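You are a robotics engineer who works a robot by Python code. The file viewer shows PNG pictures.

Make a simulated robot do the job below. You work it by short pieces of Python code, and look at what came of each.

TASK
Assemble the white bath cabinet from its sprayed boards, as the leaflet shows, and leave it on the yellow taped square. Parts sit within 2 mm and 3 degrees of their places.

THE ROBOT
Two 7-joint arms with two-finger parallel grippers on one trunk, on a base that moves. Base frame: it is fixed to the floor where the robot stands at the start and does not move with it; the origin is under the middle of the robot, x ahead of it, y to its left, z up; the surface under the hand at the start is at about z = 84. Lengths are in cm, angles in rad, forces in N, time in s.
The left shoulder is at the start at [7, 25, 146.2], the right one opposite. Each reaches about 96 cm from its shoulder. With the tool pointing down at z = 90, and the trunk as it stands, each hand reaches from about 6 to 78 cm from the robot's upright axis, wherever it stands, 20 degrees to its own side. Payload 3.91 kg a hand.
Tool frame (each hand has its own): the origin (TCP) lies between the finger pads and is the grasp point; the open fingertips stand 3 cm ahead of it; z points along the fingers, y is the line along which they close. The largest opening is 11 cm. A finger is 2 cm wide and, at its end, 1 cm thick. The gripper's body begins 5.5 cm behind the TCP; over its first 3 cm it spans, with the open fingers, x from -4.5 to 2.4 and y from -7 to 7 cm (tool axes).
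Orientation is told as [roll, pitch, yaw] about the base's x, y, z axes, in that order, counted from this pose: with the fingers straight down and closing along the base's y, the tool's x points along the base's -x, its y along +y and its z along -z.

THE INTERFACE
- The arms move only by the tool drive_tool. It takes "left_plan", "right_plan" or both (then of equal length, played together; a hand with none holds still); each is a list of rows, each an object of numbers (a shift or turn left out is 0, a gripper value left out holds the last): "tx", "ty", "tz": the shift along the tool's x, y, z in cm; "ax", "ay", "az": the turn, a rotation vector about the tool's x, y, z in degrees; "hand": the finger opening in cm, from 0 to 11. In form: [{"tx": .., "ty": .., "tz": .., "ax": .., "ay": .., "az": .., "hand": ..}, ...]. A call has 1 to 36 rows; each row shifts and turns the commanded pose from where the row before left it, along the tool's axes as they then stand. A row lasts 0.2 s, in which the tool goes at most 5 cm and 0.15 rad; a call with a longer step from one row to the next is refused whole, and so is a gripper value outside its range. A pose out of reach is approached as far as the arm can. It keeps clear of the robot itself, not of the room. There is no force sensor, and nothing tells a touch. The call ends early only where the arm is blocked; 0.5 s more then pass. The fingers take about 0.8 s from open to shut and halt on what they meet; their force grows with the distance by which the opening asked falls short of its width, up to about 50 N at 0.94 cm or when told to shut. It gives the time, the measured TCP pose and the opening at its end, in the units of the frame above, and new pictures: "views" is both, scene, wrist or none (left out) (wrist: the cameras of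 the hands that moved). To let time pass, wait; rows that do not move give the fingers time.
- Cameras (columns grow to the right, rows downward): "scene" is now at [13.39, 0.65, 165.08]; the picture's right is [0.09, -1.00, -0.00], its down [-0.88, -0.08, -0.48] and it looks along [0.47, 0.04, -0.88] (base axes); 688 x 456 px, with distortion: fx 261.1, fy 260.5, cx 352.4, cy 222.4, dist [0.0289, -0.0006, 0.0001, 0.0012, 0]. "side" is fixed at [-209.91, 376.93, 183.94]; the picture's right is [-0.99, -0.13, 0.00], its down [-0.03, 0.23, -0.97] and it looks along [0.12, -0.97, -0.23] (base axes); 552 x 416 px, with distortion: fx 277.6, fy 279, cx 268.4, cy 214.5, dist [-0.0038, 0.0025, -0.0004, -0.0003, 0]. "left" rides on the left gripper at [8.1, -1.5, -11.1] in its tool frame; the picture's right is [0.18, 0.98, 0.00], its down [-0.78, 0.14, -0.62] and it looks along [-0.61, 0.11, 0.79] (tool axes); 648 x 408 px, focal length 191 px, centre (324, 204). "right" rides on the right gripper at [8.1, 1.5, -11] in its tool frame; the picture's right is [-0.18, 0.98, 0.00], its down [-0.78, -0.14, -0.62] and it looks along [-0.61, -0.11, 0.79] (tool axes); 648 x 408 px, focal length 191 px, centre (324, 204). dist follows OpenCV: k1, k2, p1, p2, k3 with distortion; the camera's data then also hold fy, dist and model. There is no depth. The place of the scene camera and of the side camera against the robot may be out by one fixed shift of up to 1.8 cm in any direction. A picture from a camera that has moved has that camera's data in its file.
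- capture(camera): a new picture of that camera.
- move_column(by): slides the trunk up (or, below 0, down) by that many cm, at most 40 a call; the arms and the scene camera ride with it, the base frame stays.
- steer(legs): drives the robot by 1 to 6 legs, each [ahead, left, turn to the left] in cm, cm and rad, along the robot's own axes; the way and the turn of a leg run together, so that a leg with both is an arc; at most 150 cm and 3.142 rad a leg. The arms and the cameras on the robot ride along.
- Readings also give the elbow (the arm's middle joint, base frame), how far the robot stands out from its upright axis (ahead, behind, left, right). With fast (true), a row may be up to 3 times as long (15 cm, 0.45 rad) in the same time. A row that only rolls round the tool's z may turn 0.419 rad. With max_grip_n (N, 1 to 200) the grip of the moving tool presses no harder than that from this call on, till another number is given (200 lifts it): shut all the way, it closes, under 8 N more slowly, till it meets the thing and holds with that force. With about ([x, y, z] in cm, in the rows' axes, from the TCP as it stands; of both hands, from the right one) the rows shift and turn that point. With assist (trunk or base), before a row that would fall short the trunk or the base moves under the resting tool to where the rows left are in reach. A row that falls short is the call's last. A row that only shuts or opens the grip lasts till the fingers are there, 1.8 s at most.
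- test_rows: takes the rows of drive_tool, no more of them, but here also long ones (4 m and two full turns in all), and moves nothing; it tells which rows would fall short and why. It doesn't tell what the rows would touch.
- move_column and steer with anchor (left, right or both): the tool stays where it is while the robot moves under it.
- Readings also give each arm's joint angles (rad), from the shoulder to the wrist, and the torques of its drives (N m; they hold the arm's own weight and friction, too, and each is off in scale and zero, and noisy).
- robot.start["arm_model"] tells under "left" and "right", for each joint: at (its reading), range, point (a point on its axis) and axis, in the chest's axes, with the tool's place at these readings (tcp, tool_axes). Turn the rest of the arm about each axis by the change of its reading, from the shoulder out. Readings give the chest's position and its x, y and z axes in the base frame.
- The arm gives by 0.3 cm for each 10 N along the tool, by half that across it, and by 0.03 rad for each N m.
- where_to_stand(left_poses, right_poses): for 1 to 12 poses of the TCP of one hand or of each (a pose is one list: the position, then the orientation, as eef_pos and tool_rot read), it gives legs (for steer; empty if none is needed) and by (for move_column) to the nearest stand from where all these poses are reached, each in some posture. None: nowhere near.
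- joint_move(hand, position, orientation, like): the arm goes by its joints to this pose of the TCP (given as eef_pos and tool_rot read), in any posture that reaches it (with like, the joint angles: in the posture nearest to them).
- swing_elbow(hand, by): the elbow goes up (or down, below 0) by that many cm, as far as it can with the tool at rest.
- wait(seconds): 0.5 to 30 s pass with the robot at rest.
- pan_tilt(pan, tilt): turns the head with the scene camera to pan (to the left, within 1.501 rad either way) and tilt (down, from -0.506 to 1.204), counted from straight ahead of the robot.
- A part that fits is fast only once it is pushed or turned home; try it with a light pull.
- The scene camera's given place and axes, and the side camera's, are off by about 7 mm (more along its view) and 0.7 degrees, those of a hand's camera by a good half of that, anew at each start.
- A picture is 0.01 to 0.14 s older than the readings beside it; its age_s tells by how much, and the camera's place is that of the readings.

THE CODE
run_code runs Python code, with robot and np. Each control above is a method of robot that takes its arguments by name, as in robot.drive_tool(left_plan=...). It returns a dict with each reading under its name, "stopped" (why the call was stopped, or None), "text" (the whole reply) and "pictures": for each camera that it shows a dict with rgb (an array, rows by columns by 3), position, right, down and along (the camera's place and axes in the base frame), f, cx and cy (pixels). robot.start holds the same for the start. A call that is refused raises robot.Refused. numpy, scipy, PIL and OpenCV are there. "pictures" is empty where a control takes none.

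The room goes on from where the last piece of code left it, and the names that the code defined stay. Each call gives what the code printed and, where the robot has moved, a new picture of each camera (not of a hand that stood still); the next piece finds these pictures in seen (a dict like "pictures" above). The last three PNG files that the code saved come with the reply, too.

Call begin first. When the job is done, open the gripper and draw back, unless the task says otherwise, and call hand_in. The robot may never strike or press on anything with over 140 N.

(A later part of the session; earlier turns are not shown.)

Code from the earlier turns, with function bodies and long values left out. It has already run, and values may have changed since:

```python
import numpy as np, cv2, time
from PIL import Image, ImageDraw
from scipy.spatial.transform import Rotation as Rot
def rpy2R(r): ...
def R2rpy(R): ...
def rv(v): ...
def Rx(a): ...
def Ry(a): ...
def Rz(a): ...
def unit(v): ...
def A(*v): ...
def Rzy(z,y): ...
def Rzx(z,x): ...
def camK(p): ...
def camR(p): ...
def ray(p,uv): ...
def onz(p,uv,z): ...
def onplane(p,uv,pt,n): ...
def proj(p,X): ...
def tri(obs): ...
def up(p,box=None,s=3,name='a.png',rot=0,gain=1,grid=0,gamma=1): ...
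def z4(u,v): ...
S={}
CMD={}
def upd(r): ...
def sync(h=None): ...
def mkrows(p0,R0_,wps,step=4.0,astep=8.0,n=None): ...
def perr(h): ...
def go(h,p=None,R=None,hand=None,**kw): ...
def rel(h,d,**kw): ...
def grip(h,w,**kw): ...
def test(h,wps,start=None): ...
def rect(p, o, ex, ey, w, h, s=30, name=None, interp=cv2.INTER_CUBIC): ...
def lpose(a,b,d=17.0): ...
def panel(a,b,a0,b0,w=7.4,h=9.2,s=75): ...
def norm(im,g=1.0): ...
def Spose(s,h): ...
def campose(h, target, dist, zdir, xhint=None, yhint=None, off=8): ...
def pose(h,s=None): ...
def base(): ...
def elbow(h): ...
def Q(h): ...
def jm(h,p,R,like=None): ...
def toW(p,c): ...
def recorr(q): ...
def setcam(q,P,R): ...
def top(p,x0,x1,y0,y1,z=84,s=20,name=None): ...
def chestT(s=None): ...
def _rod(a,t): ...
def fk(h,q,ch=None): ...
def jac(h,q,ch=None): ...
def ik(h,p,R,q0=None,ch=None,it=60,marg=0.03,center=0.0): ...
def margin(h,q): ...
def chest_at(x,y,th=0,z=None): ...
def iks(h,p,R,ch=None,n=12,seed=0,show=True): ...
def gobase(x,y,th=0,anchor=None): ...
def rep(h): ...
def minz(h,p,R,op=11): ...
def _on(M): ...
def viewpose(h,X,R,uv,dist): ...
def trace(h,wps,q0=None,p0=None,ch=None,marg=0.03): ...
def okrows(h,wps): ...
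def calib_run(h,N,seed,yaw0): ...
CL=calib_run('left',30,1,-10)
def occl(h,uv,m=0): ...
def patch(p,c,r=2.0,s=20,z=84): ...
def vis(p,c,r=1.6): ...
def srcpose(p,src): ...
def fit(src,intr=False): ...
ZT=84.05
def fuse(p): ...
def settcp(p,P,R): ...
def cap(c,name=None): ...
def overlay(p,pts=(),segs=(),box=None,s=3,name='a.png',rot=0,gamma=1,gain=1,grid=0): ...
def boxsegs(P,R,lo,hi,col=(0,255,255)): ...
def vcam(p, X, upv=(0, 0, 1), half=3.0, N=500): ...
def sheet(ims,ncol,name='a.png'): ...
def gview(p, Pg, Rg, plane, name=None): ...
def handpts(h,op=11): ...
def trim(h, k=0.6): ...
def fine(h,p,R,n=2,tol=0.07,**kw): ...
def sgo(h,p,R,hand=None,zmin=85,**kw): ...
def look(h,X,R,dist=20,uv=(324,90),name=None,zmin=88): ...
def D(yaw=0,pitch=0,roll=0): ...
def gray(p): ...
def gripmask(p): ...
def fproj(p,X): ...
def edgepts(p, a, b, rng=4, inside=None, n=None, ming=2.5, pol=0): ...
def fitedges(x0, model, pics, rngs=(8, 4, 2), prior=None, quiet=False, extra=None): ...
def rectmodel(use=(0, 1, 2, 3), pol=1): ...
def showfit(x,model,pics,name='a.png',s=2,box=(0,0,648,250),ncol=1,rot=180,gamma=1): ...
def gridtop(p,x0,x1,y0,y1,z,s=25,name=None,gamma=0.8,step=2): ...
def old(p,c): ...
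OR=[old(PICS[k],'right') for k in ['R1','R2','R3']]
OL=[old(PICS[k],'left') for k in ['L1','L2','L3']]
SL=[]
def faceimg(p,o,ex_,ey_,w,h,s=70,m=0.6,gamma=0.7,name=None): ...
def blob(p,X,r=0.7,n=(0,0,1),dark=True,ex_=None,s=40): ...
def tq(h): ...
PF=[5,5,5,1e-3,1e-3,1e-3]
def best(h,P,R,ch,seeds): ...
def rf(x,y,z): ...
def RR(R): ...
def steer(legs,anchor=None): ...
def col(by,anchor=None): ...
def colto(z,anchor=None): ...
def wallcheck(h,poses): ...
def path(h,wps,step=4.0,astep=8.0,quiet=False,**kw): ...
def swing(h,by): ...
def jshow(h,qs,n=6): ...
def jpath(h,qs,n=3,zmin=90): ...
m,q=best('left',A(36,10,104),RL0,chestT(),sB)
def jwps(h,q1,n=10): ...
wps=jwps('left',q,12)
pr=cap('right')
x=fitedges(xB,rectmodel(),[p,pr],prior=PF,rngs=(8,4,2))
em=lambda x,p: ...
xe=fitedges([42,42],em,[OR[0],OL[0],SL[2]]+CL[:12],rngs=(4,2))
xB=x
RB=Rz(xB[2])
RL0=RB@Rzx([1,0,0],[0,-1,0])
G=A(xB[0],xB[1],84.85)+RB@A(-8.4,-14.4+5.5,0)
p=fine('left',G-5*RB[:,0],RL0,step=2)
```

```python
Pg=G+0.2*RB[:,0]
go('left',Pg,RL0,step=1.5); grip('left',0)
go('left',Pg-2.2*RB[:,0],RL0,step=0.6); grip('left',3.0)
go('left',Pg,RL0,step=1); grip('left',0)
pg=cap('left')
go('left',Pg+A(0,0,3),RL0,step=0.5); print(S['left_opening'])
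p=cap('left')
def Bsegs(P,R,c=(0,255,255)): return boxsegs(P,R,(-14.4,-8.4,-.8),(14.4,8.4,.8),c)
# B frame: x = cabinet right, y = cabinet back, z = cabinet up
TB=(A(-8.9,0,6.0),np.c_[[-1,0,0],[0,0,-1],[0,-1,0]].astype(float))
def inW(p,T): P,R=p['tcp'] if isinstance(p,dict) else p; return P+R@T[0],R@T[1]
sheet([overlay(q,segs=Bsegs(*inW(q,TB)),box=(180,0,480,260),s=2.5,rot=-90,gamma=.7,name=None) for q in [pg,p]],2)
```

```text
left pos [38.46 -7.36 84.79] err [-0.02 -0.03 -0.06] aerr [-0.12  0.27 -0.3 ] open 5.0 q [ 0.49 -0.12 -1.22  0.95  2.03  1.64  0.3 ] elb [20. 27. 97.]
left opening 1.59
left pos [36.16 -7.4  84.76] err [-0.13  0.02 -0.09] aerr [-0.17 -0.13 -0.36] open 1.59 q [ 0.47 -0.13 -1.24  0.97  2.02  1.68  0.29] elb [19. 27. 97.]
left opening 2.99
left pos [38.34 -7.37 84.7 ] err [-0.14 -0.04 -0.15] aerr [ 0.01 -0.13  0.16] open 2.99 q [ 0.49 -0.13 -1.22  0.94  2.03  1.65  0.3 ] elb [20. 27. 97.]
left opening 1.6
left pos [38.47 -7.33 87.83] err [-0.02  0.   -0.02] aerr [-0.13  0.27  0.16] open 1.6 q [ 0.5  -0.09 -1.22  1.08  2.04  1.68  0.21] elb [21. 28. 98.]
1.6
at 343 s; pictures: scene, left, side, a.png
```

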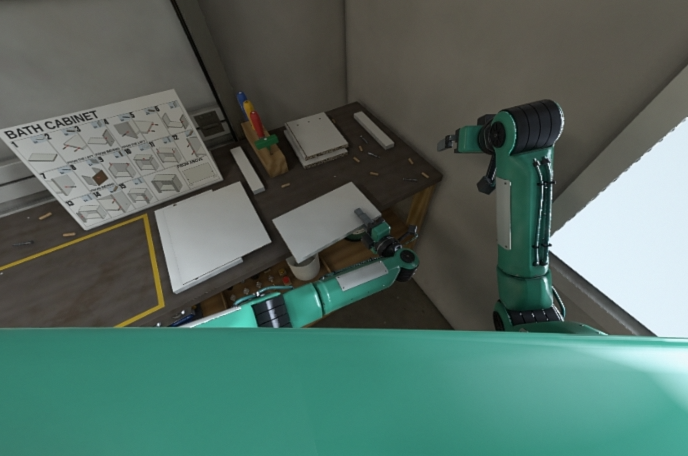

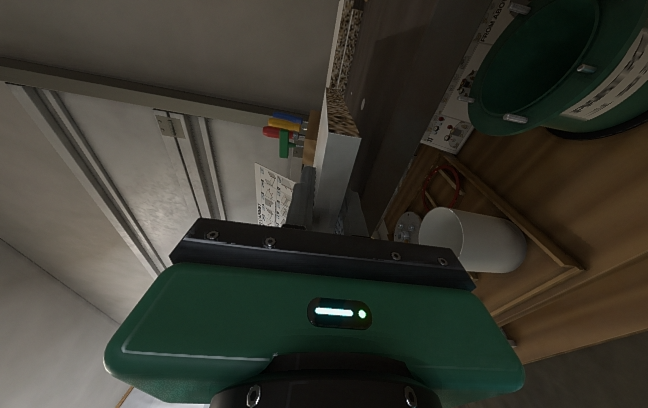

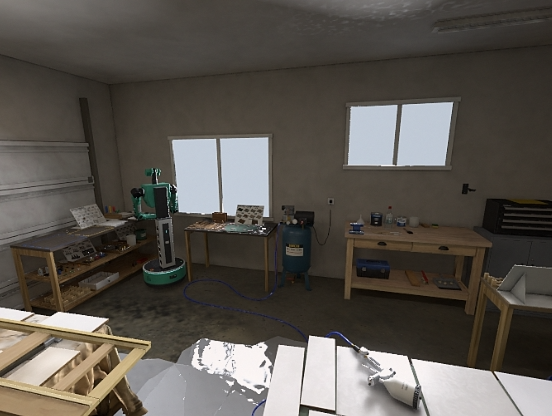

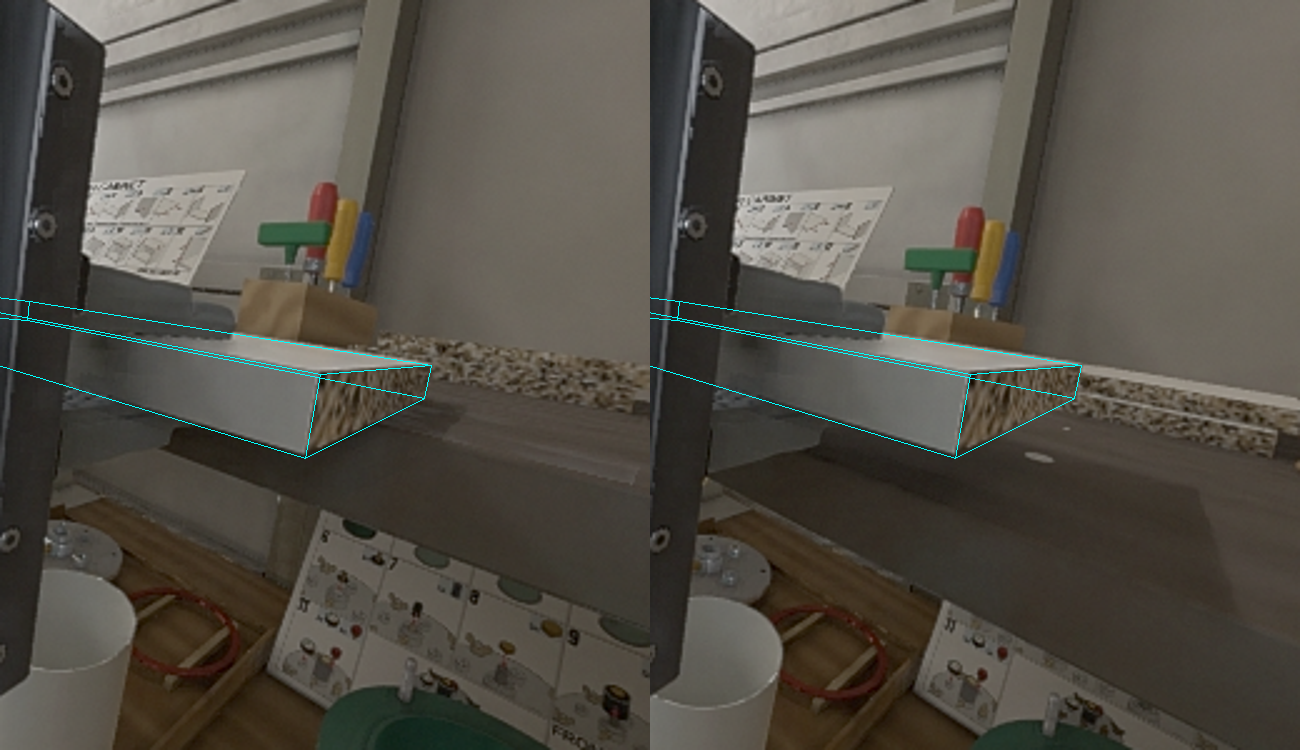

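```python
path('left',[(A(39,-3,100),RL0),(A(42,4,111),RL0)],step=2.5)
RLup=Rzx([1,0,0],[0,0,1])
sgo('left',A(46,8,111),RLup,astep=5)
sR=[A(0.9,0.5,-0.7,1.3,0.7,-1.6,0.3)]; sR2=[A(0.73,0.41,-0.26,1.04,2.05,-1.57,1.72)]
res=[]
for bx in [-8,-2,4]:
  for by in [28,32]:
    for th in [-25,-12,0]:
      for cz in [128,136]:
        ch=chest_at(bx,by,th,cz)
        for yl in [0,-30]:
          Pl=A(55,12,107.35); Rl_=Rz(yl)@RLup
          ms=[best('left',Pl,Rl_,ch,[Q('left')]),best('right',A(65.5,-22.3,87),D(0),ch,sR),best('right',A(46,-32,87),D(0),ch,sR)]
          for a in [0.9,10.9]: ms.append(best('right',Pl+Rl_@A(7.3,-2.6,a),Rz(yl)@Rzx([0,1,0],[0,0,1]),ch,sR2))
          res.append((min(m[0] for m in ms),bx,by,th,cz,yl,[round(m[0],2) for m in ms]))
for r in sorted(res,key=lambda t:-t[0])[:10]: print(r)
```

```text
left pos [ 42.12   3.96 110.96] err [ 0.12 -0.04 -0.04] aerr [-0.17 -0.02 -0.07] open 1.6 q [ 0.45  0.16 -0.94  1.92  2.01  1.69 -0.45] elb [25. 37. 97.]
left pos [ 45.88   7.94 110.87] err [-0.12 -0.06 -0.13] aerr [-0.03  0.22  0.46] open 1.6 q [ 0.27  0.13 -0.68  2.    1.98  1.41  1.03] elb [19. 40. 94.]
(np.float64(0.5760083077711406), 4, 28, -12, 136, -30, [np.float64(0.58), np.float64(0.72), np.float64(0.8), np.float64(0.59), np.float64(0.72)])
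(np.float64(0.5257742059525732), 4, 32, -12, 136, -30, [np.float64(0.53), np.float64(0.72), np.float64(0.81), np.float64(0.61), np.float64(0.74)])
(np.float64(0.5071098547143649), -2, 28, 0, 136, -30, [np.float64(0.51), np.float64(0.73), np.float64(0.86), np.float64(0.61), np.float64(0.78)])
(np.float64(0.4810585586976277), 4, 32, -12, 128, -30, [np.float64(0.48), np.float64(0.65), np.float64(0.72), np.float64(0.51), np.float64(0.79)])
(np.float64(0.443404995873653), 4, 28, 0, 136, -30, [np.float64(0.51), np.float64(0.76), np.float64(0.96), np.float64(0.44), np.float64(0.72)])
(np.float64(0.43489308808717686), 4, 28, -12, 128, -30, [np.float64(0.43), np.float64(0.65), np.float64(0.72), np.float64(0.49), np.float64(0.75)])
(np.float64(0.41006322305577897), 4, 32, 0, 136, -30, [np.float64(0.41), np.float64(0.76), np.float64(0.96), np.float64(0.47), np.float64(0.75)])
(np.float64(0.40458751803542964), -2, 32, 0, 136, -30, [np.float64(0.4), np.float64(0.67), np.float64(0.86), np.float64(0.63), np.float64(0.8)])
(np.float64(0.3931352564751962), -2, 32, -12, 128, -30, [np.float64(0.39), np.float64(0.53), np.float64(0.7), np.float64(0.69), np.float64(0.72)])
(np.float64(0.377909297997546), 4, 32, -25, 128, -30, [np.float64(0.38), np.float64(0.53), np.float64(0.67), np.float64(0.7), np.float64(0.62)])
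at 351 s; pictures: scene, left, side
```

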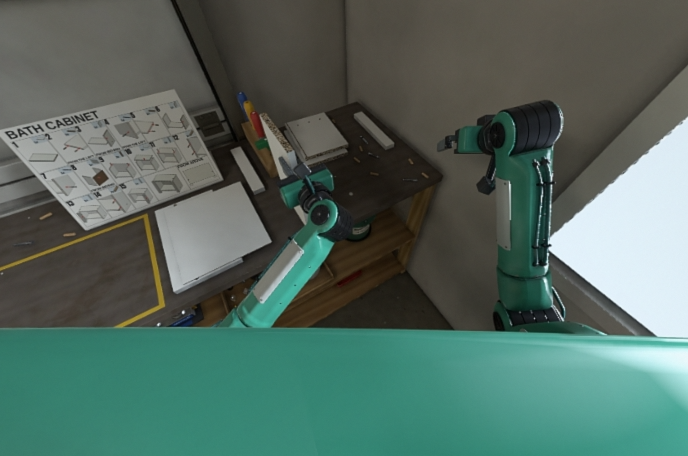

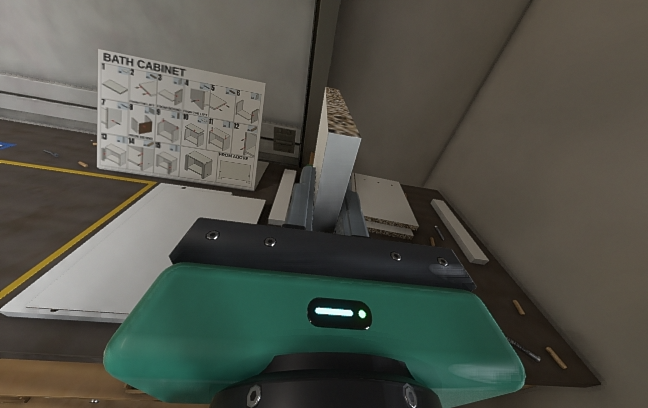

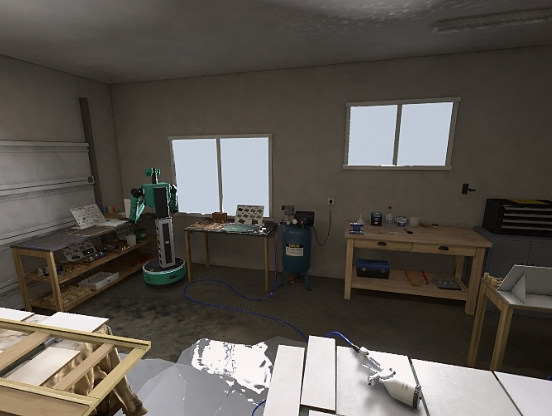

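```python
colto(136); gobase(0,31,-8); print(pose('left')[0],pose('right')[0])
RH=Rz(-30)@RLup; PH=A(52,11,107.35)
sgo('left',PH+A(0,0,5),RH,step=3,astep=5)
p=fine('left',PH+A(0,0,0.8),RH,step=1.5)
t0=tq('left')
for dz in [0.3,0.0,-0.2]:
    go('left',PH+A(0,0,dz),RH,quiet=True); p=cap('left'); print(dz,p['tcp'][0],tq('left')-t0)
pr=look('right',(60,-24,84.4),D(0,-8),24,uv=(324,80)); rep('right')
gridtop(pr,50,76,-36,-14,84.45,35,'a.png');
```

```text
chest z 135.72
baseW [ 0.12 31.46 -8.46]
[ 60.49  38.19 114.89] [ 57.89  -2.52 117.62]
left pos [ 51.92  10.84 112.68] err [-0.08 -0.16  0.33] aerr [0.35 0.16 0.31] open 1.6 q [ 0.37  0.07 -1.04  1.91  2.35  0.9   0.99] elb [26. 53. 99.]
left fine [ 51.91  10.95 108.02] e [-0.09 -0.05 -0.13] [ 0.11 -0.19  0.21]
0.3 [ 51.99  11.01 107.53] [ 0.44 -0.25  0.65 -0.1  -0.17 -0.1   0.09]
0.0 [ 52.02  10.98 107.17] [ 0.06  0.88  0.51 -0.77  0.1   0.05 -0.03]
-0.2 [ 51.98  11.07 107.23] [-3.42  2.25 -1.26 -3.32  1.14  0.56 -0.05]
right pos [ 64.54 -25.23  98.09] err [ 0.33 -0.07  0.06] aerr [ 0.17  0.21 -0.07] open 11.01 q [ 0.73  0.42 -0.09  1.08  0.42 -1.68 -0.27] elb [ 27. -15. 110.]
at 365 s; pictures: scene, right, left, side, a.png
```

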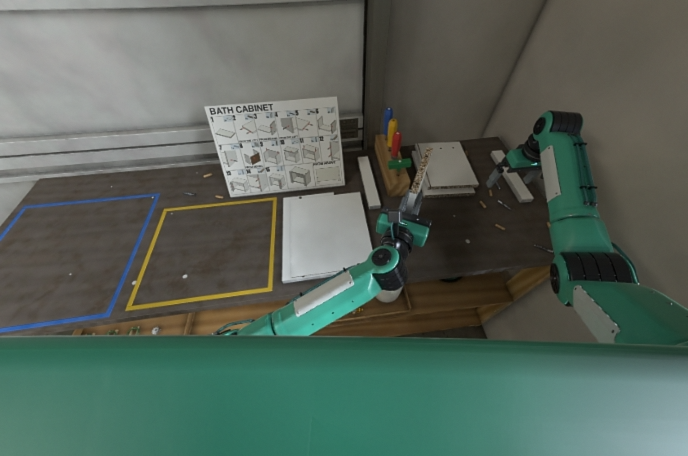

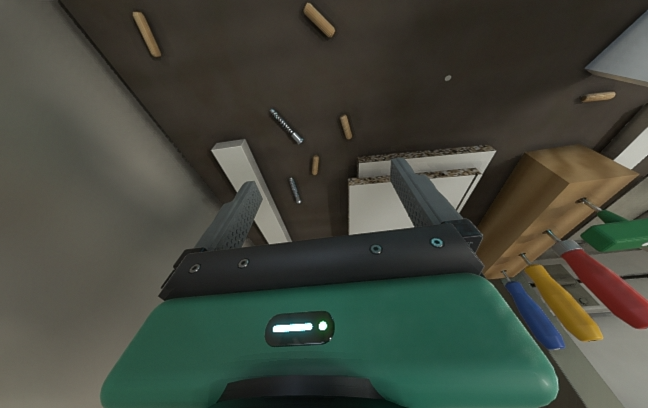

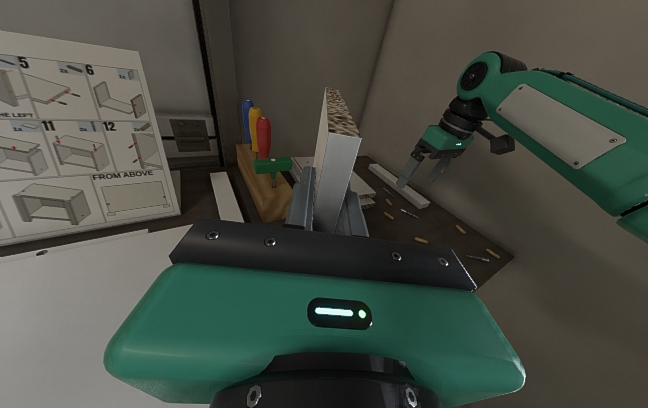

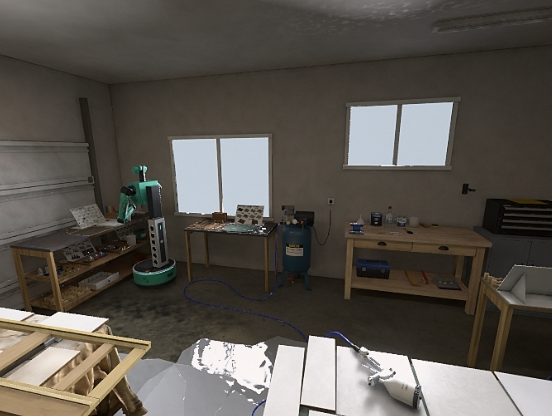

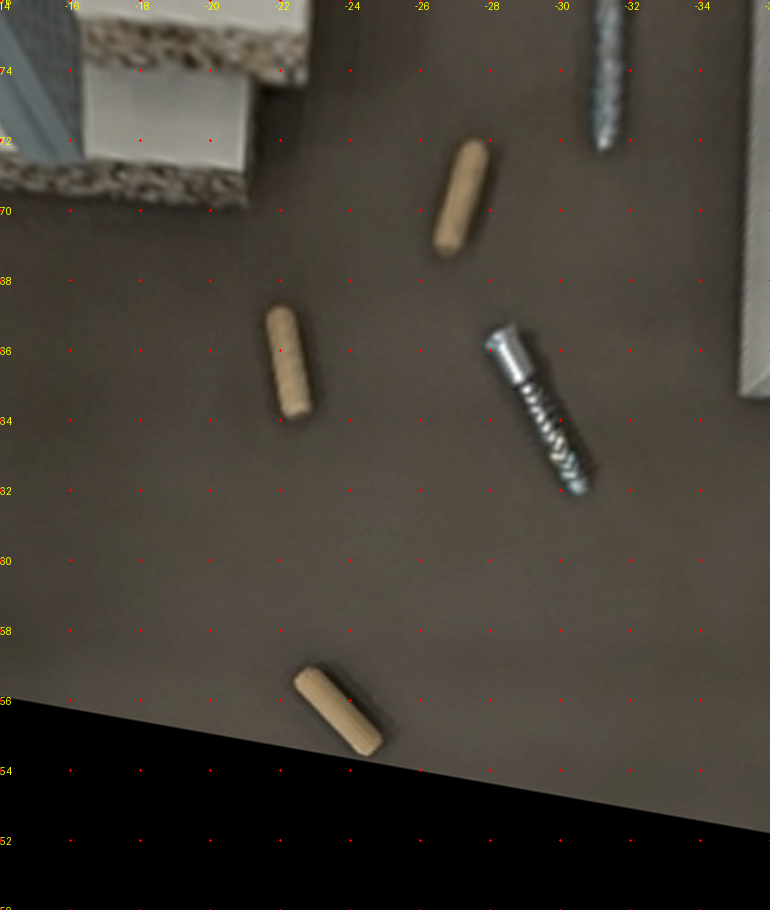

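```python
lib11=r'''
from scipy import ndimage as ndi
def finddowel(p,c,r=4.5,z=None,s=25):
    z=ZT+0.4 if z is None else z
    a=top(p,c[0]-r,c[0]+r,c[1]-r,c[1]+r,z,s).astype(float)
    f=a[...,0]-a[...,2]; f=ndi.gaussian_filter(f,1.0); bg=np.median(f[a.sum(2)>0]); pk=np.percentile(f,99.3)
    if pk-bg<12: return None
    lab,n=ndi.label(f>bg+0.42*(pk-bg)); out=[]
    for i in range(1,n+1):
        jj,ii=np.nonzero(lab==i)
        if not 1.0<len(ii)/s/s<5.5: continue
        X=np.c_[c[0]+r-(jj+.5)/s,c[1]+r-(ii+.5)/s]; m=X.mean(0); w,v=np.linalg.eigh(np.cov((X-m).T)); d=v[:,1]
        t=(X-m)@d; out.append((np.linalg.norm(m-np.array(c[:2])),m,np.degrees(np.arctan2(d[1],d[0])),t.max()-t.min()))
    if not out: return None
    return min(out,key=lambda o:o[0])[1:]
def nearang(a,ref,per=180): return ref+(a-ref+per/2)%per-per/2
def pickdowel(h,c,yawref,back=1.3,op=2.6,zg=None,tilt=0):
    # the dowel comes to lie along tool x, sticking out towards -x
    zg=ZT+3.04 if zg is None else zg
    c=np.array(c[:2],float); yaw=yawref
    for i,dz in enumerate([7,1.6]):
        R=D(yaw); P=A(*c,zg+dz)+back*R[:,0]
        sgo(h,P,R,hand=5.0 if i==0 else 4.0,quiet=True,step=4 if i==0 else 2); p=cap(h); f=finddowel(p,c)
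        if f is None: print('no dowel seen'); raise RuntimeError('no dowel')
        print('dowel',f[0],round(f[1],1),'len %.2f'%f[2]); moved=np.linalg.norm(f[0]-c)
        if i==1 and moved>0.6: raise RuntimeError('dowel moved')
        if i==0 or f[2]>2.9: c=f[0]; yaw=nearang(f[1],yaw)
    R=D(yaw); P=A(*c,zg)+back*R[:,0]
    fine(h,P+A(0,0,0.9),R,hand=op,step=1)
    go(h,P,R,step=0.45,quiet=True); p0=cap(h); print('at',p0['tcp'][0]-P)
    grip(h,0); p1=cap(h)
    go(h,P+A(0,0,4),R,step=1.5,quiet=True); p2=cap(h); print('held',S[h+'_opening'])
    return p0,p1,p2
def cyl(a,b,r,p,col=(0,255,255)):
    a=np.array(a);b=np.array(b); n=unit(np.cross(b-a,a-p['position']))*r
    return [(a+n,b+n,col),(a-n,b-n,col),(a-n,a+n,col),(b-n,b+n,col)]
def tw(p,v): P,R=p['tcp'] if isinstance(p,dict) else p; return P+R@np.array(v,float)
def ring(c,n,r,col=(255,0,0)):
    n=unit(n); u=unit(np.cross(n,[.3,.5,.8])); v=np.cross(n,u); t=np.linspace(0,2*np.pi,17); X=[np.array(c)+r*(np.cos(a)*u+np.sin(a)*v) for a in t]
    return [(X[i],X[i+1],col) for i in range(16)]
'''
open('lib11.py','w').write(lib11); exec(lib11)
print(finddowel(pr,(65.7,-22.2)),finddowel(pr,(55.7,-23.6)))
ps=pickdowel('right',(55.7,-23.6),42)
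sheet([overlay(q,segs=cyl(tw(q,(0.2,0,2.62)),tw(q,(-2.8,0,2.62)),.4,q),box=(270,140,380,240),s=4.5,name=None,gamma=.7) for q in ps],3)
```

```text
(array([ 65.65, -22.2 ]), np.float64(-170.47044778651687), np.float64(3.13654533128579)) (array([ 55.68, -23.64]), np.float64(-136.0130726823392), np.float64(3.030444684473223))
dowel [ 55.75 -23.67] -136.1 len 3.17
dowel [ 55.77 -23.59] -136.2 len 3.15
right fine [ 54.79 -24.42  88.1 ] e [-0.04  0.07  0.11] [ 0.07  0.04 -0.04]
at [-0.09  0.13  0.04]
right opening 0.63
held 0.63
at 372 s; pictures: scene, right, left, side, a.png
```

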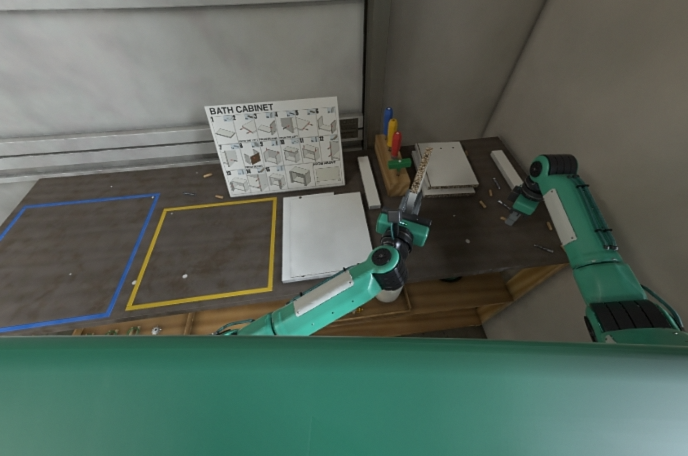

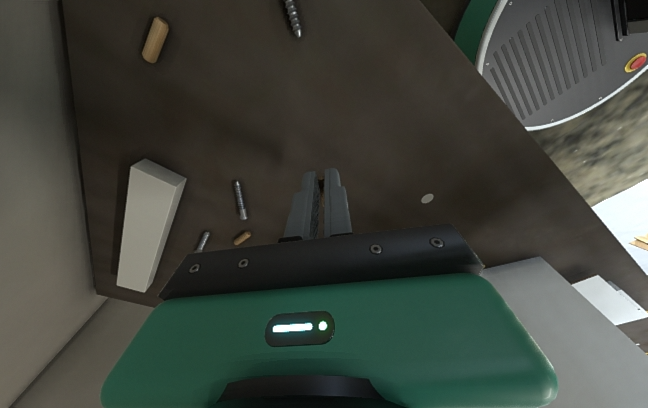

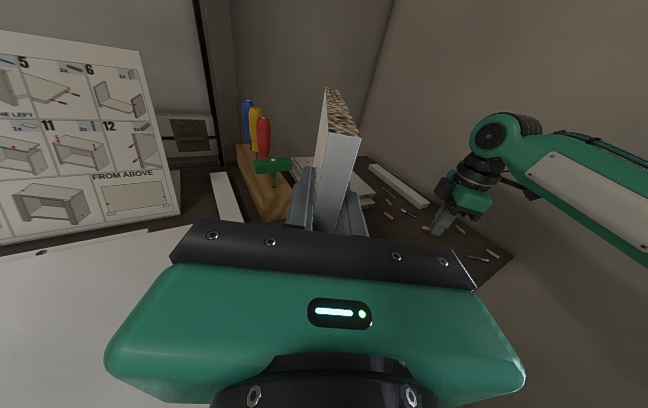

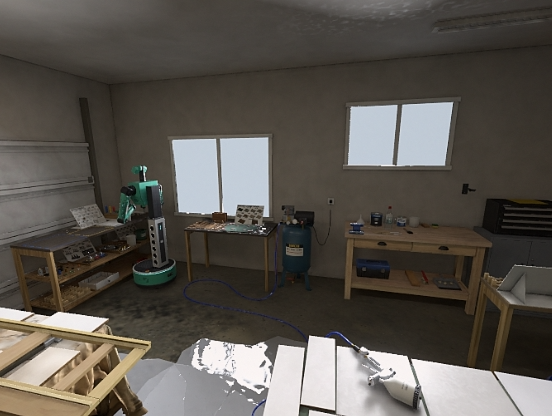

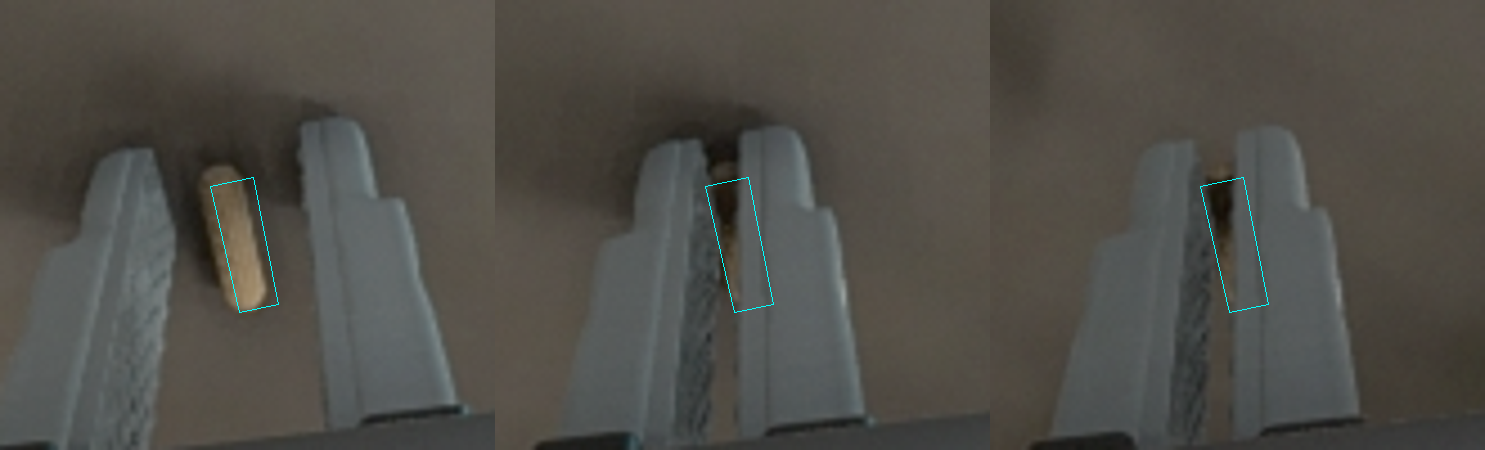

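```python
lib12=r'''
I3=np.eye(3)
OBST={'bench':(A(0,0,0),I3,A(41.95,-45,70),A(102,150,84.05)),
      'wall':(A(0,0,0),I3,A(-100,-60,0),A(110,-45.2,250)),
      'rear':(A(0,0,0),I3,A(102.3,-60,0),A(120,200,250)),
      'block':(A(0,0,0),I3,A(74,3.5,84),A(101,11.5,92)),
      'tools':(A(0,0,0),I3,A(82,5,92),A(99,10,106)),
      'key':(A(0,0,0),I3,A(76,2.5,92),A(79.5,12.5,98.5)),
      'leaf':(A(81.3,40.5,84.05),Ry(24),A(0,-22,0),A(6,22,30.5))}
HELD={'left':None,'right':None}
def boxpts(T,lo,hi,d=2.0):
    g=[np.linspace(lo[i],hi[i],max(2,int(np.ceil((hi[i]-lo[i])/d))+1)) for i in range(3)]
    X=np.array(np.meshgrid(*g,indexing='ij')).reshape(3,-1).T
    X=X[(np.isclose(X,lo)|np.isclose(X,hi)).any(1)]
    return X@T[1].T+T[0]
def handcloud(h,op):
    s=-1 if h=='left' else 1; O=(np.zeros(3),I3); o=op/2
    P=[boxpts(O,(-1,o,0.7),(1,o+1,3)),boxpts(O,(-1,-o-1,0.7),(1,-o,3)),boxpts(O,(-1,o,-3.5),(1,o+1.5,0.7)),boxpts(O,(-1,-o-1.5,-3.5),(1,-o,0.7)),
       boxpts(O,(-1.3,o-.2,-5.5),(1.3,o+1.6,-3.5)),boxpts(O,(-1.3,-o-1.6,-5.5),(1.3,-o+.2,-3.5)),boxpts(O,(-4.5,-5.7,-10.2),(2.4,5.7,-5.5),3),boxpts(O,(6.5,s*1.8-1.8,-14.5),(10.8,s*1.8+1.8,-10.2),2.2)]
    return np.vstack(P)
def armcloud(h,p,R,q,op=None,ch=None):
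    op=S[h+'_opening'] if op is None else op
    H=handcloud(h,op)@R.T+p; r=np.zeros(len(H)); pts=fk(h,q,ch)[2]
    seg=lambda a,b,n:a+np.linspace(0,1,n)[:,None]*(b-a)
    X=[H,seg(p-11*R[:,2],p-16*R[:,2],3),seg(pts[5],pts[3],12),seg(pts[3],pts[1],8)]
    r=[r,np.full(3,3.7),np.linspace(5.2,7.5,12),np.full(8,7.5)]
    return np.vstack(X),np.concatenate(r)
def boxdist(X,B):
    P,R,lo,hi=B; L=(X-P)@R; d=np.maximum(lo-L,L-hi)
    return np.linalg.norm(np.maximum(d,0),axis=1)+np.minimum(d.max(1),0)
from scipy.spatial import cKDTree
def clear(h,wps,op=None,show=True,q0=None,p0=None,ch=None,other=True):
    rows,poses=mkrows(*(p0 or CMD[h]),wps,3,8); q=Q(h) if q0 is None else q0; out={}; o='left' if h=='right' else 'right'
    Xo,ro=armcloud(o,*pose(o),Q(o)); worst=0; mg=9
    Ho=None if HELD[o] is None else HELD[o]@pose(o)[1].T+pose(o)[0]
    def put(k,v): out[k]=min(out.get(k,99),float(v))
    for p,R in poses:
        q,e=ik(h,p,R,q,ch,it=15); worst=max(worst,e); mg=min(mg,margin(h,q).min()); X,r=armcloud(h,p,R,q,op,ch)
        Hh=None if HELD[h] is None else HELD[h]@R.T+p
        for k,B in OBST.items():
            put(k,(boxdist(X,B)-r).min())
            if Hh is not None: put('held-'+k,boxdist(Hh,B).min())
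        if other:
            put('arm',(np.linalg.norm(X[:,None]-Xo[None],axis=2)-r[:,None]-ro[None]).min())
            if Ho is not None: put('oheld',(cKDTree(Ho).query(X)[0]-r).min())
            if Hh is not None: put('held-arm',(cKDTree(Hh).query(Xo)[0]-ro).min())
    res={k:round(v,1) for k,v in out.items() if v<6}
    if show: print('clear',res,'ikerr %.2f marg %.2f'%(worst,mg),'q',q)
    clear.q=q; clear.err=worst
    return out
def safe(h,wps,m=1.0,ign=(),op=None,**kw):
    out=clear(h,wps,op,show=False); bad={k:round(v,1) for k,v in out.items() if v<m and k not in ign}
    ok,t=okrows(h,wps)
    if bad or not ok: print('UNSAFE',bad,t); raise RuntimeError('unsafe')
    return path(h,wps,**kw)
def jplan(h,P,R,seed,n=12):
    q1,e=ik(h,P,R,seed,it=70,center=0.4)
    if e>0.2: print('no ik',e); raise RuntimeError('noik')
    q0=Q(h); P0,R0_=CMD[h]; Pf,Rf=fk(h,q0)[:2]; dp=P0-Pf; dr=Rot.from_matrix(R0_@Rf.T).as_rotvec(); w=[]
    for t in np.linspace(0,1,n+1)[1:-1]:
        p,Rr=fk(h,q0+(q1-q0)*t)[:2]; w.append((p+(1-t)*dp,Rot.from_rotvec((1-t)*dr).as_matrix()@Rr))
    return w+[(np.array(P,float),R)]
def yawpath(h,P,y0,y1,pitch=0):
    P0=CMD[h][0]; n=max(1,int(np.ceil(abs(y1-y0)/60)))
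    return [(P0+(np.array(P)-P0)*t,D(y0+(y1-y0)*t,pitch)) for t in np.linspace(0,1,n+1)[1:]]
'''
open('lib12.py','w').write(lib12); exec(lib12)
OBST['stack']=(A(0,0,0),I3,A(69.5,-25,84),A(98.6,-3.5,87.3)); OBST['topback']=(A(0,0,0),I3,A(45.5,19.3,84),A(78,47.2,86))
HELD['left']=boxpts(TB,(-14.4,-8.4,-.8),(14.4,8.4,.8))
pl=cap('left'); PBw,RBw=inW(pl,TB)
H1=PBw+RBw@A(-14.4,8.4-3.3,0); H2=PBw+RBw@A(-14.4,8.4-13.3,0); print(H1,H2)
RI=Rzx(Rz(-30)@A(0,1,0),[0,0,1])
TIP=A(-2.8,0,2.6)
Ppre=H1+A(0,0,3)-RI@TIP
safe('right',[(A(55,-20,110),D(44))])
w=jplan('right',Ppre-8*RI[:,2]+A(0,0,2),RI,sR2[0]); clear('right',w+[(Ppre,RI)]); print(okrows('right',w+[(Ppre,RI)]))
```

```text
[ 52.71  10.55 112.76] [ 61.38   5.57 112.75]
right pos [ 54.74 -19.81 110.09] err [-0.26  0.19  0.09] aerr [ 0.2  -0.04 -0.09] open 0.63 q [ 0.75  0.79 -0.46  1.59  0.98 -1.97 -0.56] elb [ 20. -25. 116.]
clear {'arm': 5.2, 'oheld': 4.9} ikerr 0.00 marg 0.06 q [ 0.26 -0.12  0.31  2.02  1.35 -1.61  2.22]
(True, 'every row is in reach')
at 374 s; pictures: scene, right, left, side
```

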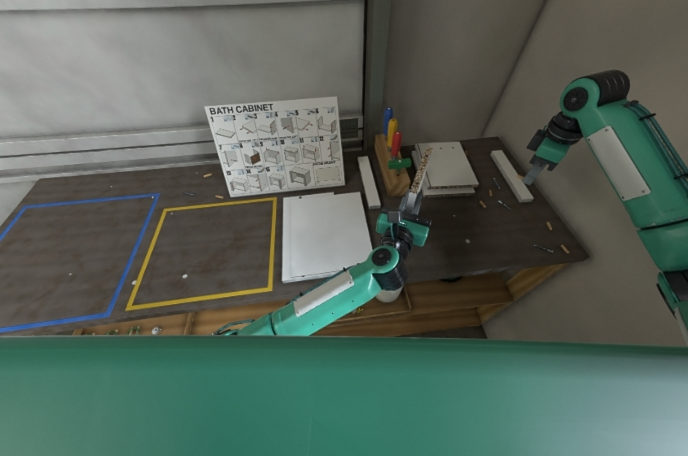

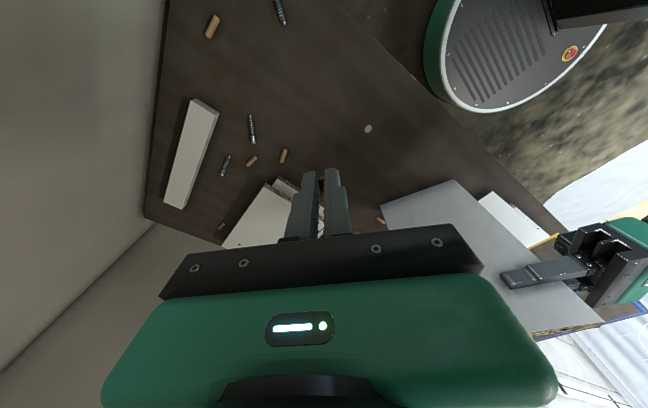

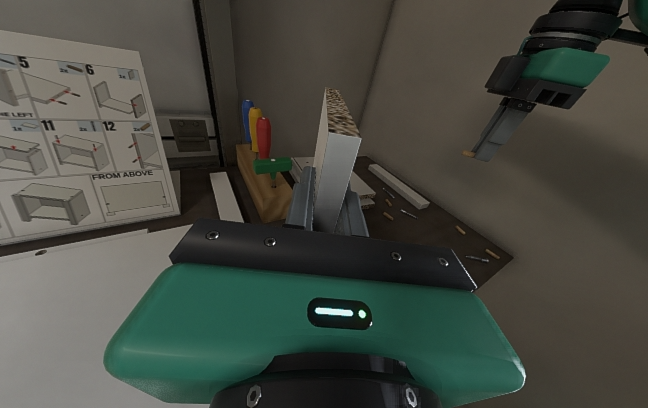

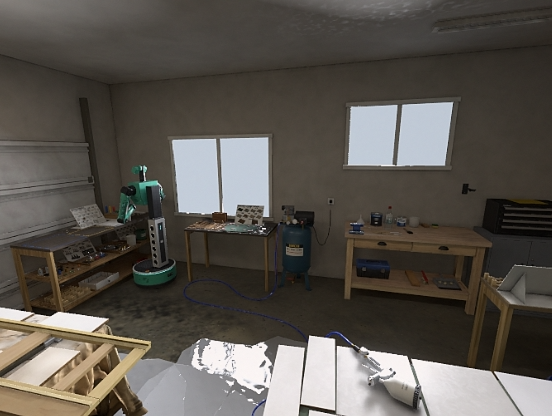

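```python
safe('right',w+[(Ppre,RI)])
pr=fine('right',H1+A(0,0,0.7)-RI@TIP,RI,step=1); pl=cap('left')
def dsegs(pr,p,tip=TIP): return cyl(tw(pr,tip+A(3,0,0)),tw(pr,tip),.4,p,(0,255,0))
def holes(P,R,end=-1): return sum([ring(P+R@A(end*14.4,8.4-a,0),R[:,0],r) for a,r in[(3.3,.4),(8.3,.25),(13.3,.4)]],[])
PBw,RBw=inW(pl,TB)
vl=vcam(pl,H1+A(0,0,0.8),half=2.5,N=700); vr=vcam(pr,H1+A(0,0,0.8),half=2.5,N=700)
sheet([overlay(v,segs=Bsegs(PBw,RBw)+holes(PBw,RBw)+dsegs(pr,v),s=1,name=None,gamma=.7) for v in [vl,vr]],2,'a.png')
overlay(pr,segs=Bsegs(PBw,RBw)+holes(PBw,RBw),box=(170,120,490,300),s=4.5,name='b.png',gamma=.7);
```

```text
right pos [ 51.45   8.48 118.81] err [0.04 0.18 0.25] aerr [-0.12 -0.25  0.16] open 0.63 q [ 0.19  0.37 -0.05  2.04  1.65 -1.07  2.27] elb [ 10. -10.  99.]
right fine [ 51.31   8.33 116.23] e [-0.11  0.03 -0.03] [-0.03  0.33 -0.33]
at 383 s; pictures: scene, right, left, side, a.png, b.png
```

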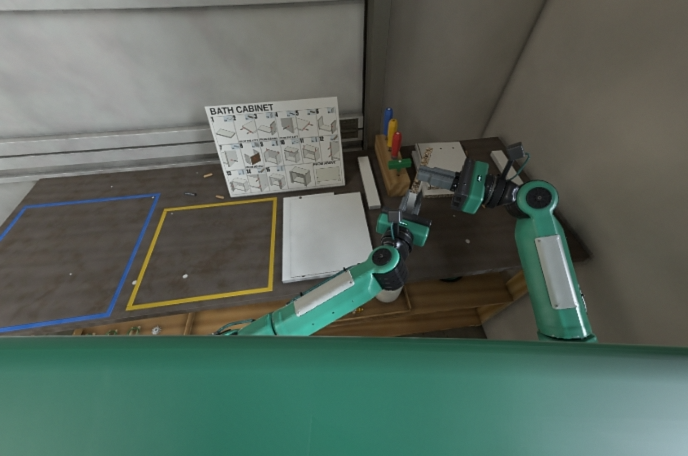

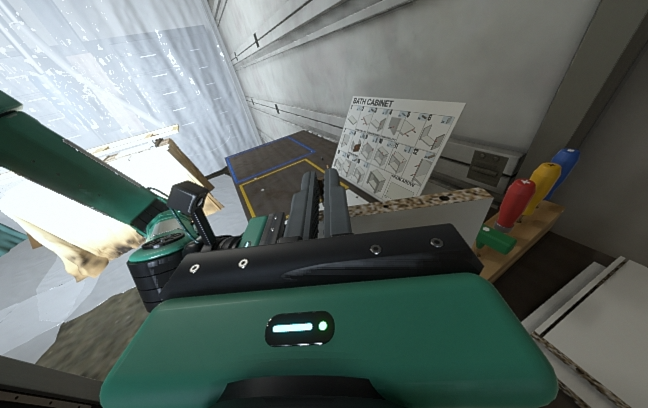

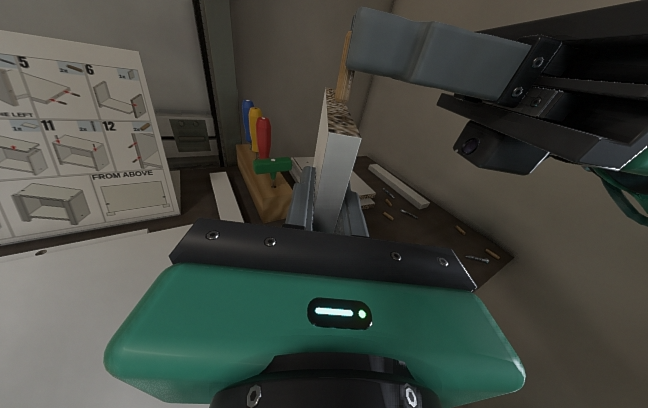

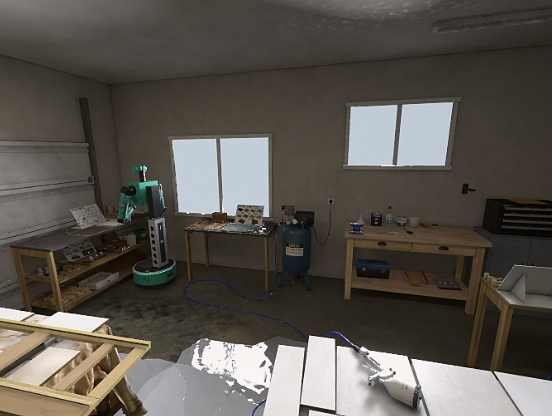

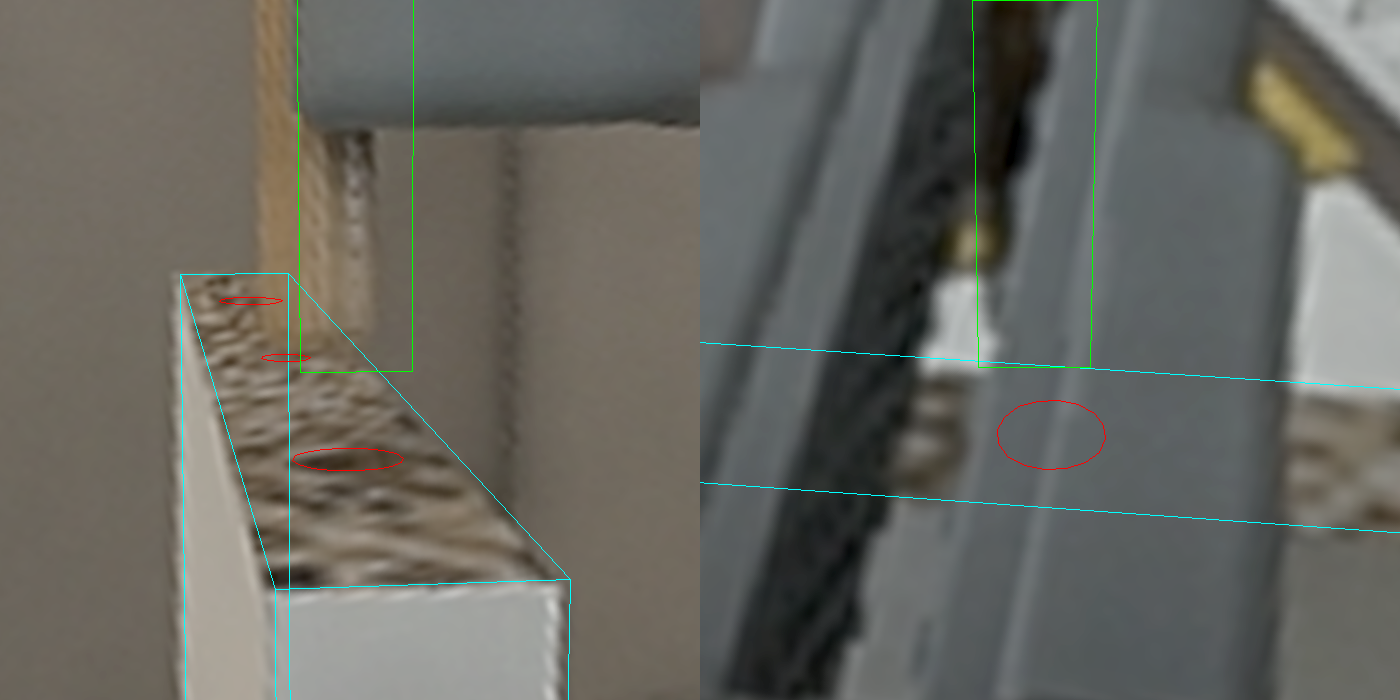

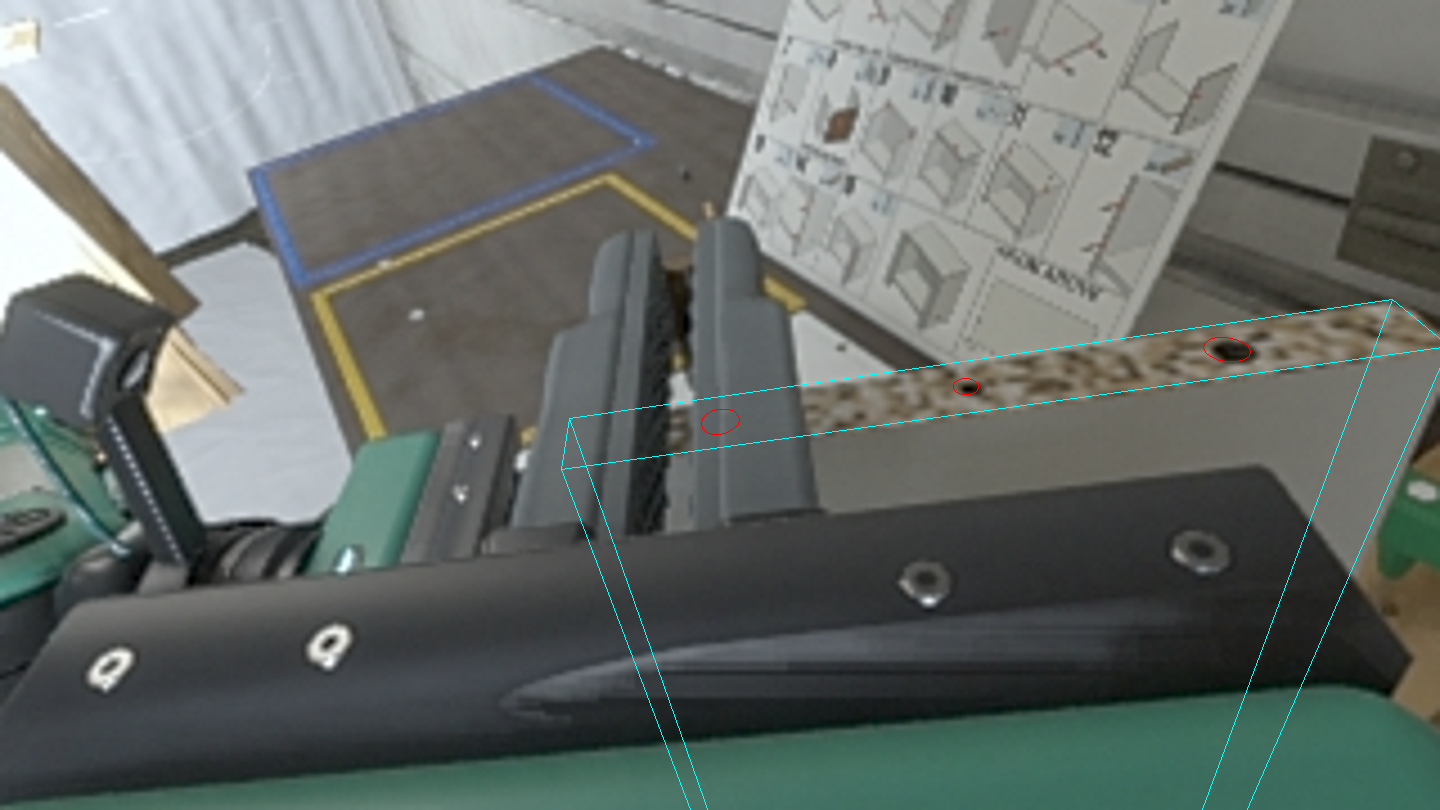

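```python
def tbmodel(x,p):
    P,R=inW(p,(TB[0]+x[:3],rv(x[3:6])@TB[1])); c=lambda a,b,d:P+R@A(a*14.4,b*8.4,d*.8)
    return [(c(-1,1,-1),c(-0.7,1,-1),R[:,2],0),(c(-1,1,1),c(-0.7,1,1),R[:,2],0),(c(-1,1,-1),c(-1,1,1),R[:,0],0),(c(-1,1,1),c(-1,-1,1),R[:,0],0),(c(-1,-1,1),c(-0.6,-1,1),R[:,0],0),(c(-1,1,-1),c(-1,-1,-1),R[:,0],0)]
pl0=fuse(dict(toW(seen['left'],'left'),S=dict(S)))
x=fitedges(np.zeros(6),tbmodel,[pl],rngs=(2,1.5),prior=[.2,.1,.2,.2,.3,.3]); print(fitedges.info)
def sideview(p,X,nrm,w=1.6,up_=2.2,dn=1.0,s=200,gamma=.7,marks=()):
    # picture on the upright plane through X with normal nrm (pointing away from the camera); ticks each mm
    e=unit(np.cross(nrm,[0,0,1])); a=rect(p,np.array(X)-w*e+A(0,0,up_),e,A(0,0,-1),2*w,up_+dn,s)
    a=a.astype(float); a=np.clip(a*215/np.percentile(a,98),0,255); im=Image.fromarray((255*(a/255)**gamma).astype(np.uint8)); d=ImageDraw.Draw(im)
    for k in range(-int(w*10)+1,int(w*10)):
        u=(w+k/10)*s; d.line([(u,(up_-1.05)*s),(u,(up_-(1.0 if k%2 else 0.95))*s)],fill=(0,255,255) if k in(-4,4) else (255,255,0))
        if k%4==0: d.text((u-4,(up_-1.2)*s),str(k),fill=(255,255,0))
    for k in range(-int(dn*10)+1,int(up_*10)):
        v=(up_-k/10)*s; d.line([(0,v),(12 if k%5==0 else 6,v)],fill=(255,255,0))
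        if k%5==0: d.text((14,v-5),str(k),fill=(255,255,0))
    for sg in (-1,1): d.line([((w+sg*.4)*s,(up_-.25)*s),((w+sg*.4)*s,(up_+.1)*s)],fill=(255,0,0))
    d.line([((w-.4)*s,up_*s),((w+.4)*s,up_*s)],fill=(255,0,0))
    return im
TB=(TB[0]+x[:3],rv(x[3:6])@TB[1]); PBw,RBw=inW(pl,TB); row=-RBw[:,1]
H1=PBw+RBw@A(-14.4,8.4-3.3,0)
for a,r in [(8.3,.45),(13.3,.65)]:
    Hh=PBw+RBw@A(-14.4,8.4-a,0); c,d=blob(pr,Hh,r); print(a,RBw.T@(c-Hh),d)
print('tcpR along row',(pr['tcp'][0]-H1)@row, 'tip',RBw.T@(tw(pr,TIP)-H1))
sideview(pl,H1,row).save('a.png')
```

```text
fit [-0.038, -0.054, 0.019, 0.111, -0.093, -0.037] n 86 med 0.12
[(0, 0, 4, 0.02), (0, 1, 4, -0.21), (0, 2, 6, -0.04), (0, 3, 35, 0.04), (0, 4, 14, -0.01), (0, 5, 23, -0.06)]
8.3 [-0.   -0.04 -0.07] 0.4886025119029199
13.3 [-0.   -0.07 -0.08] 0.8339706837243037
tcpR along row -0.1894565933010882 tip [-0.68  0.16 -0.1 ]
at 383 s; pictures: a.png
```

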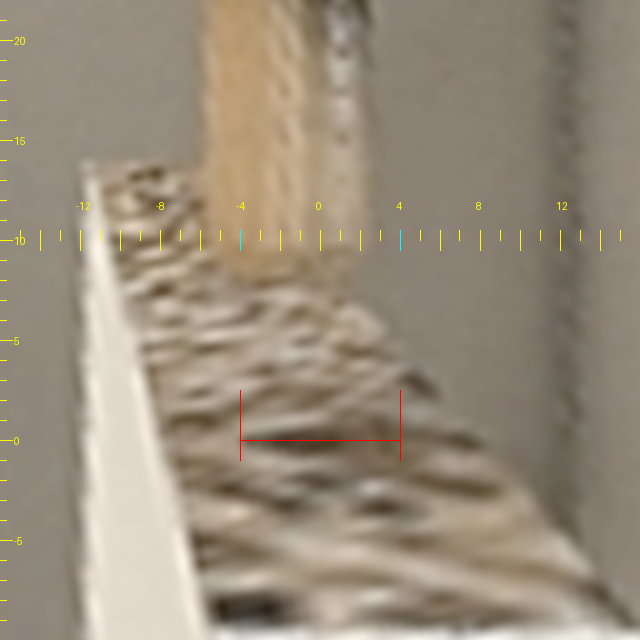

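```python
e_=np.cross(row,[0,0,1])
def rowoff(pr,pl,a0,others,tip):
    P,R=inW(pl,TB); o=[]
    for a,r in others:
        Hh=P+R@A(-14.4,8.4-a,0); c,d=blob(pr,Hh,r); o.append(R.T@(c-Hh))
    H=P+R@A(-14.4,8.4-a0,0); t=R.T@(tw(pr,tip)-H); o=np.mean(o,0)
    return H,t-o
rel('right',0.17*e_+0.215*row+A(0,0,-0.45),quiet=True)
pr=cap('right'); pl=cap('left'); TIP=A(-2.68,0,2.86)
H1,t=rowoff(pr,pl,3.3,[(8.3,.45),(13.3,.65)],TIP); print(t)
sideview(pl,H1,row).save('a.png')
```

```text
[-0.43 -0.05  0.06]
at 383 s; pictures: scene, right, left, side, a.png
```

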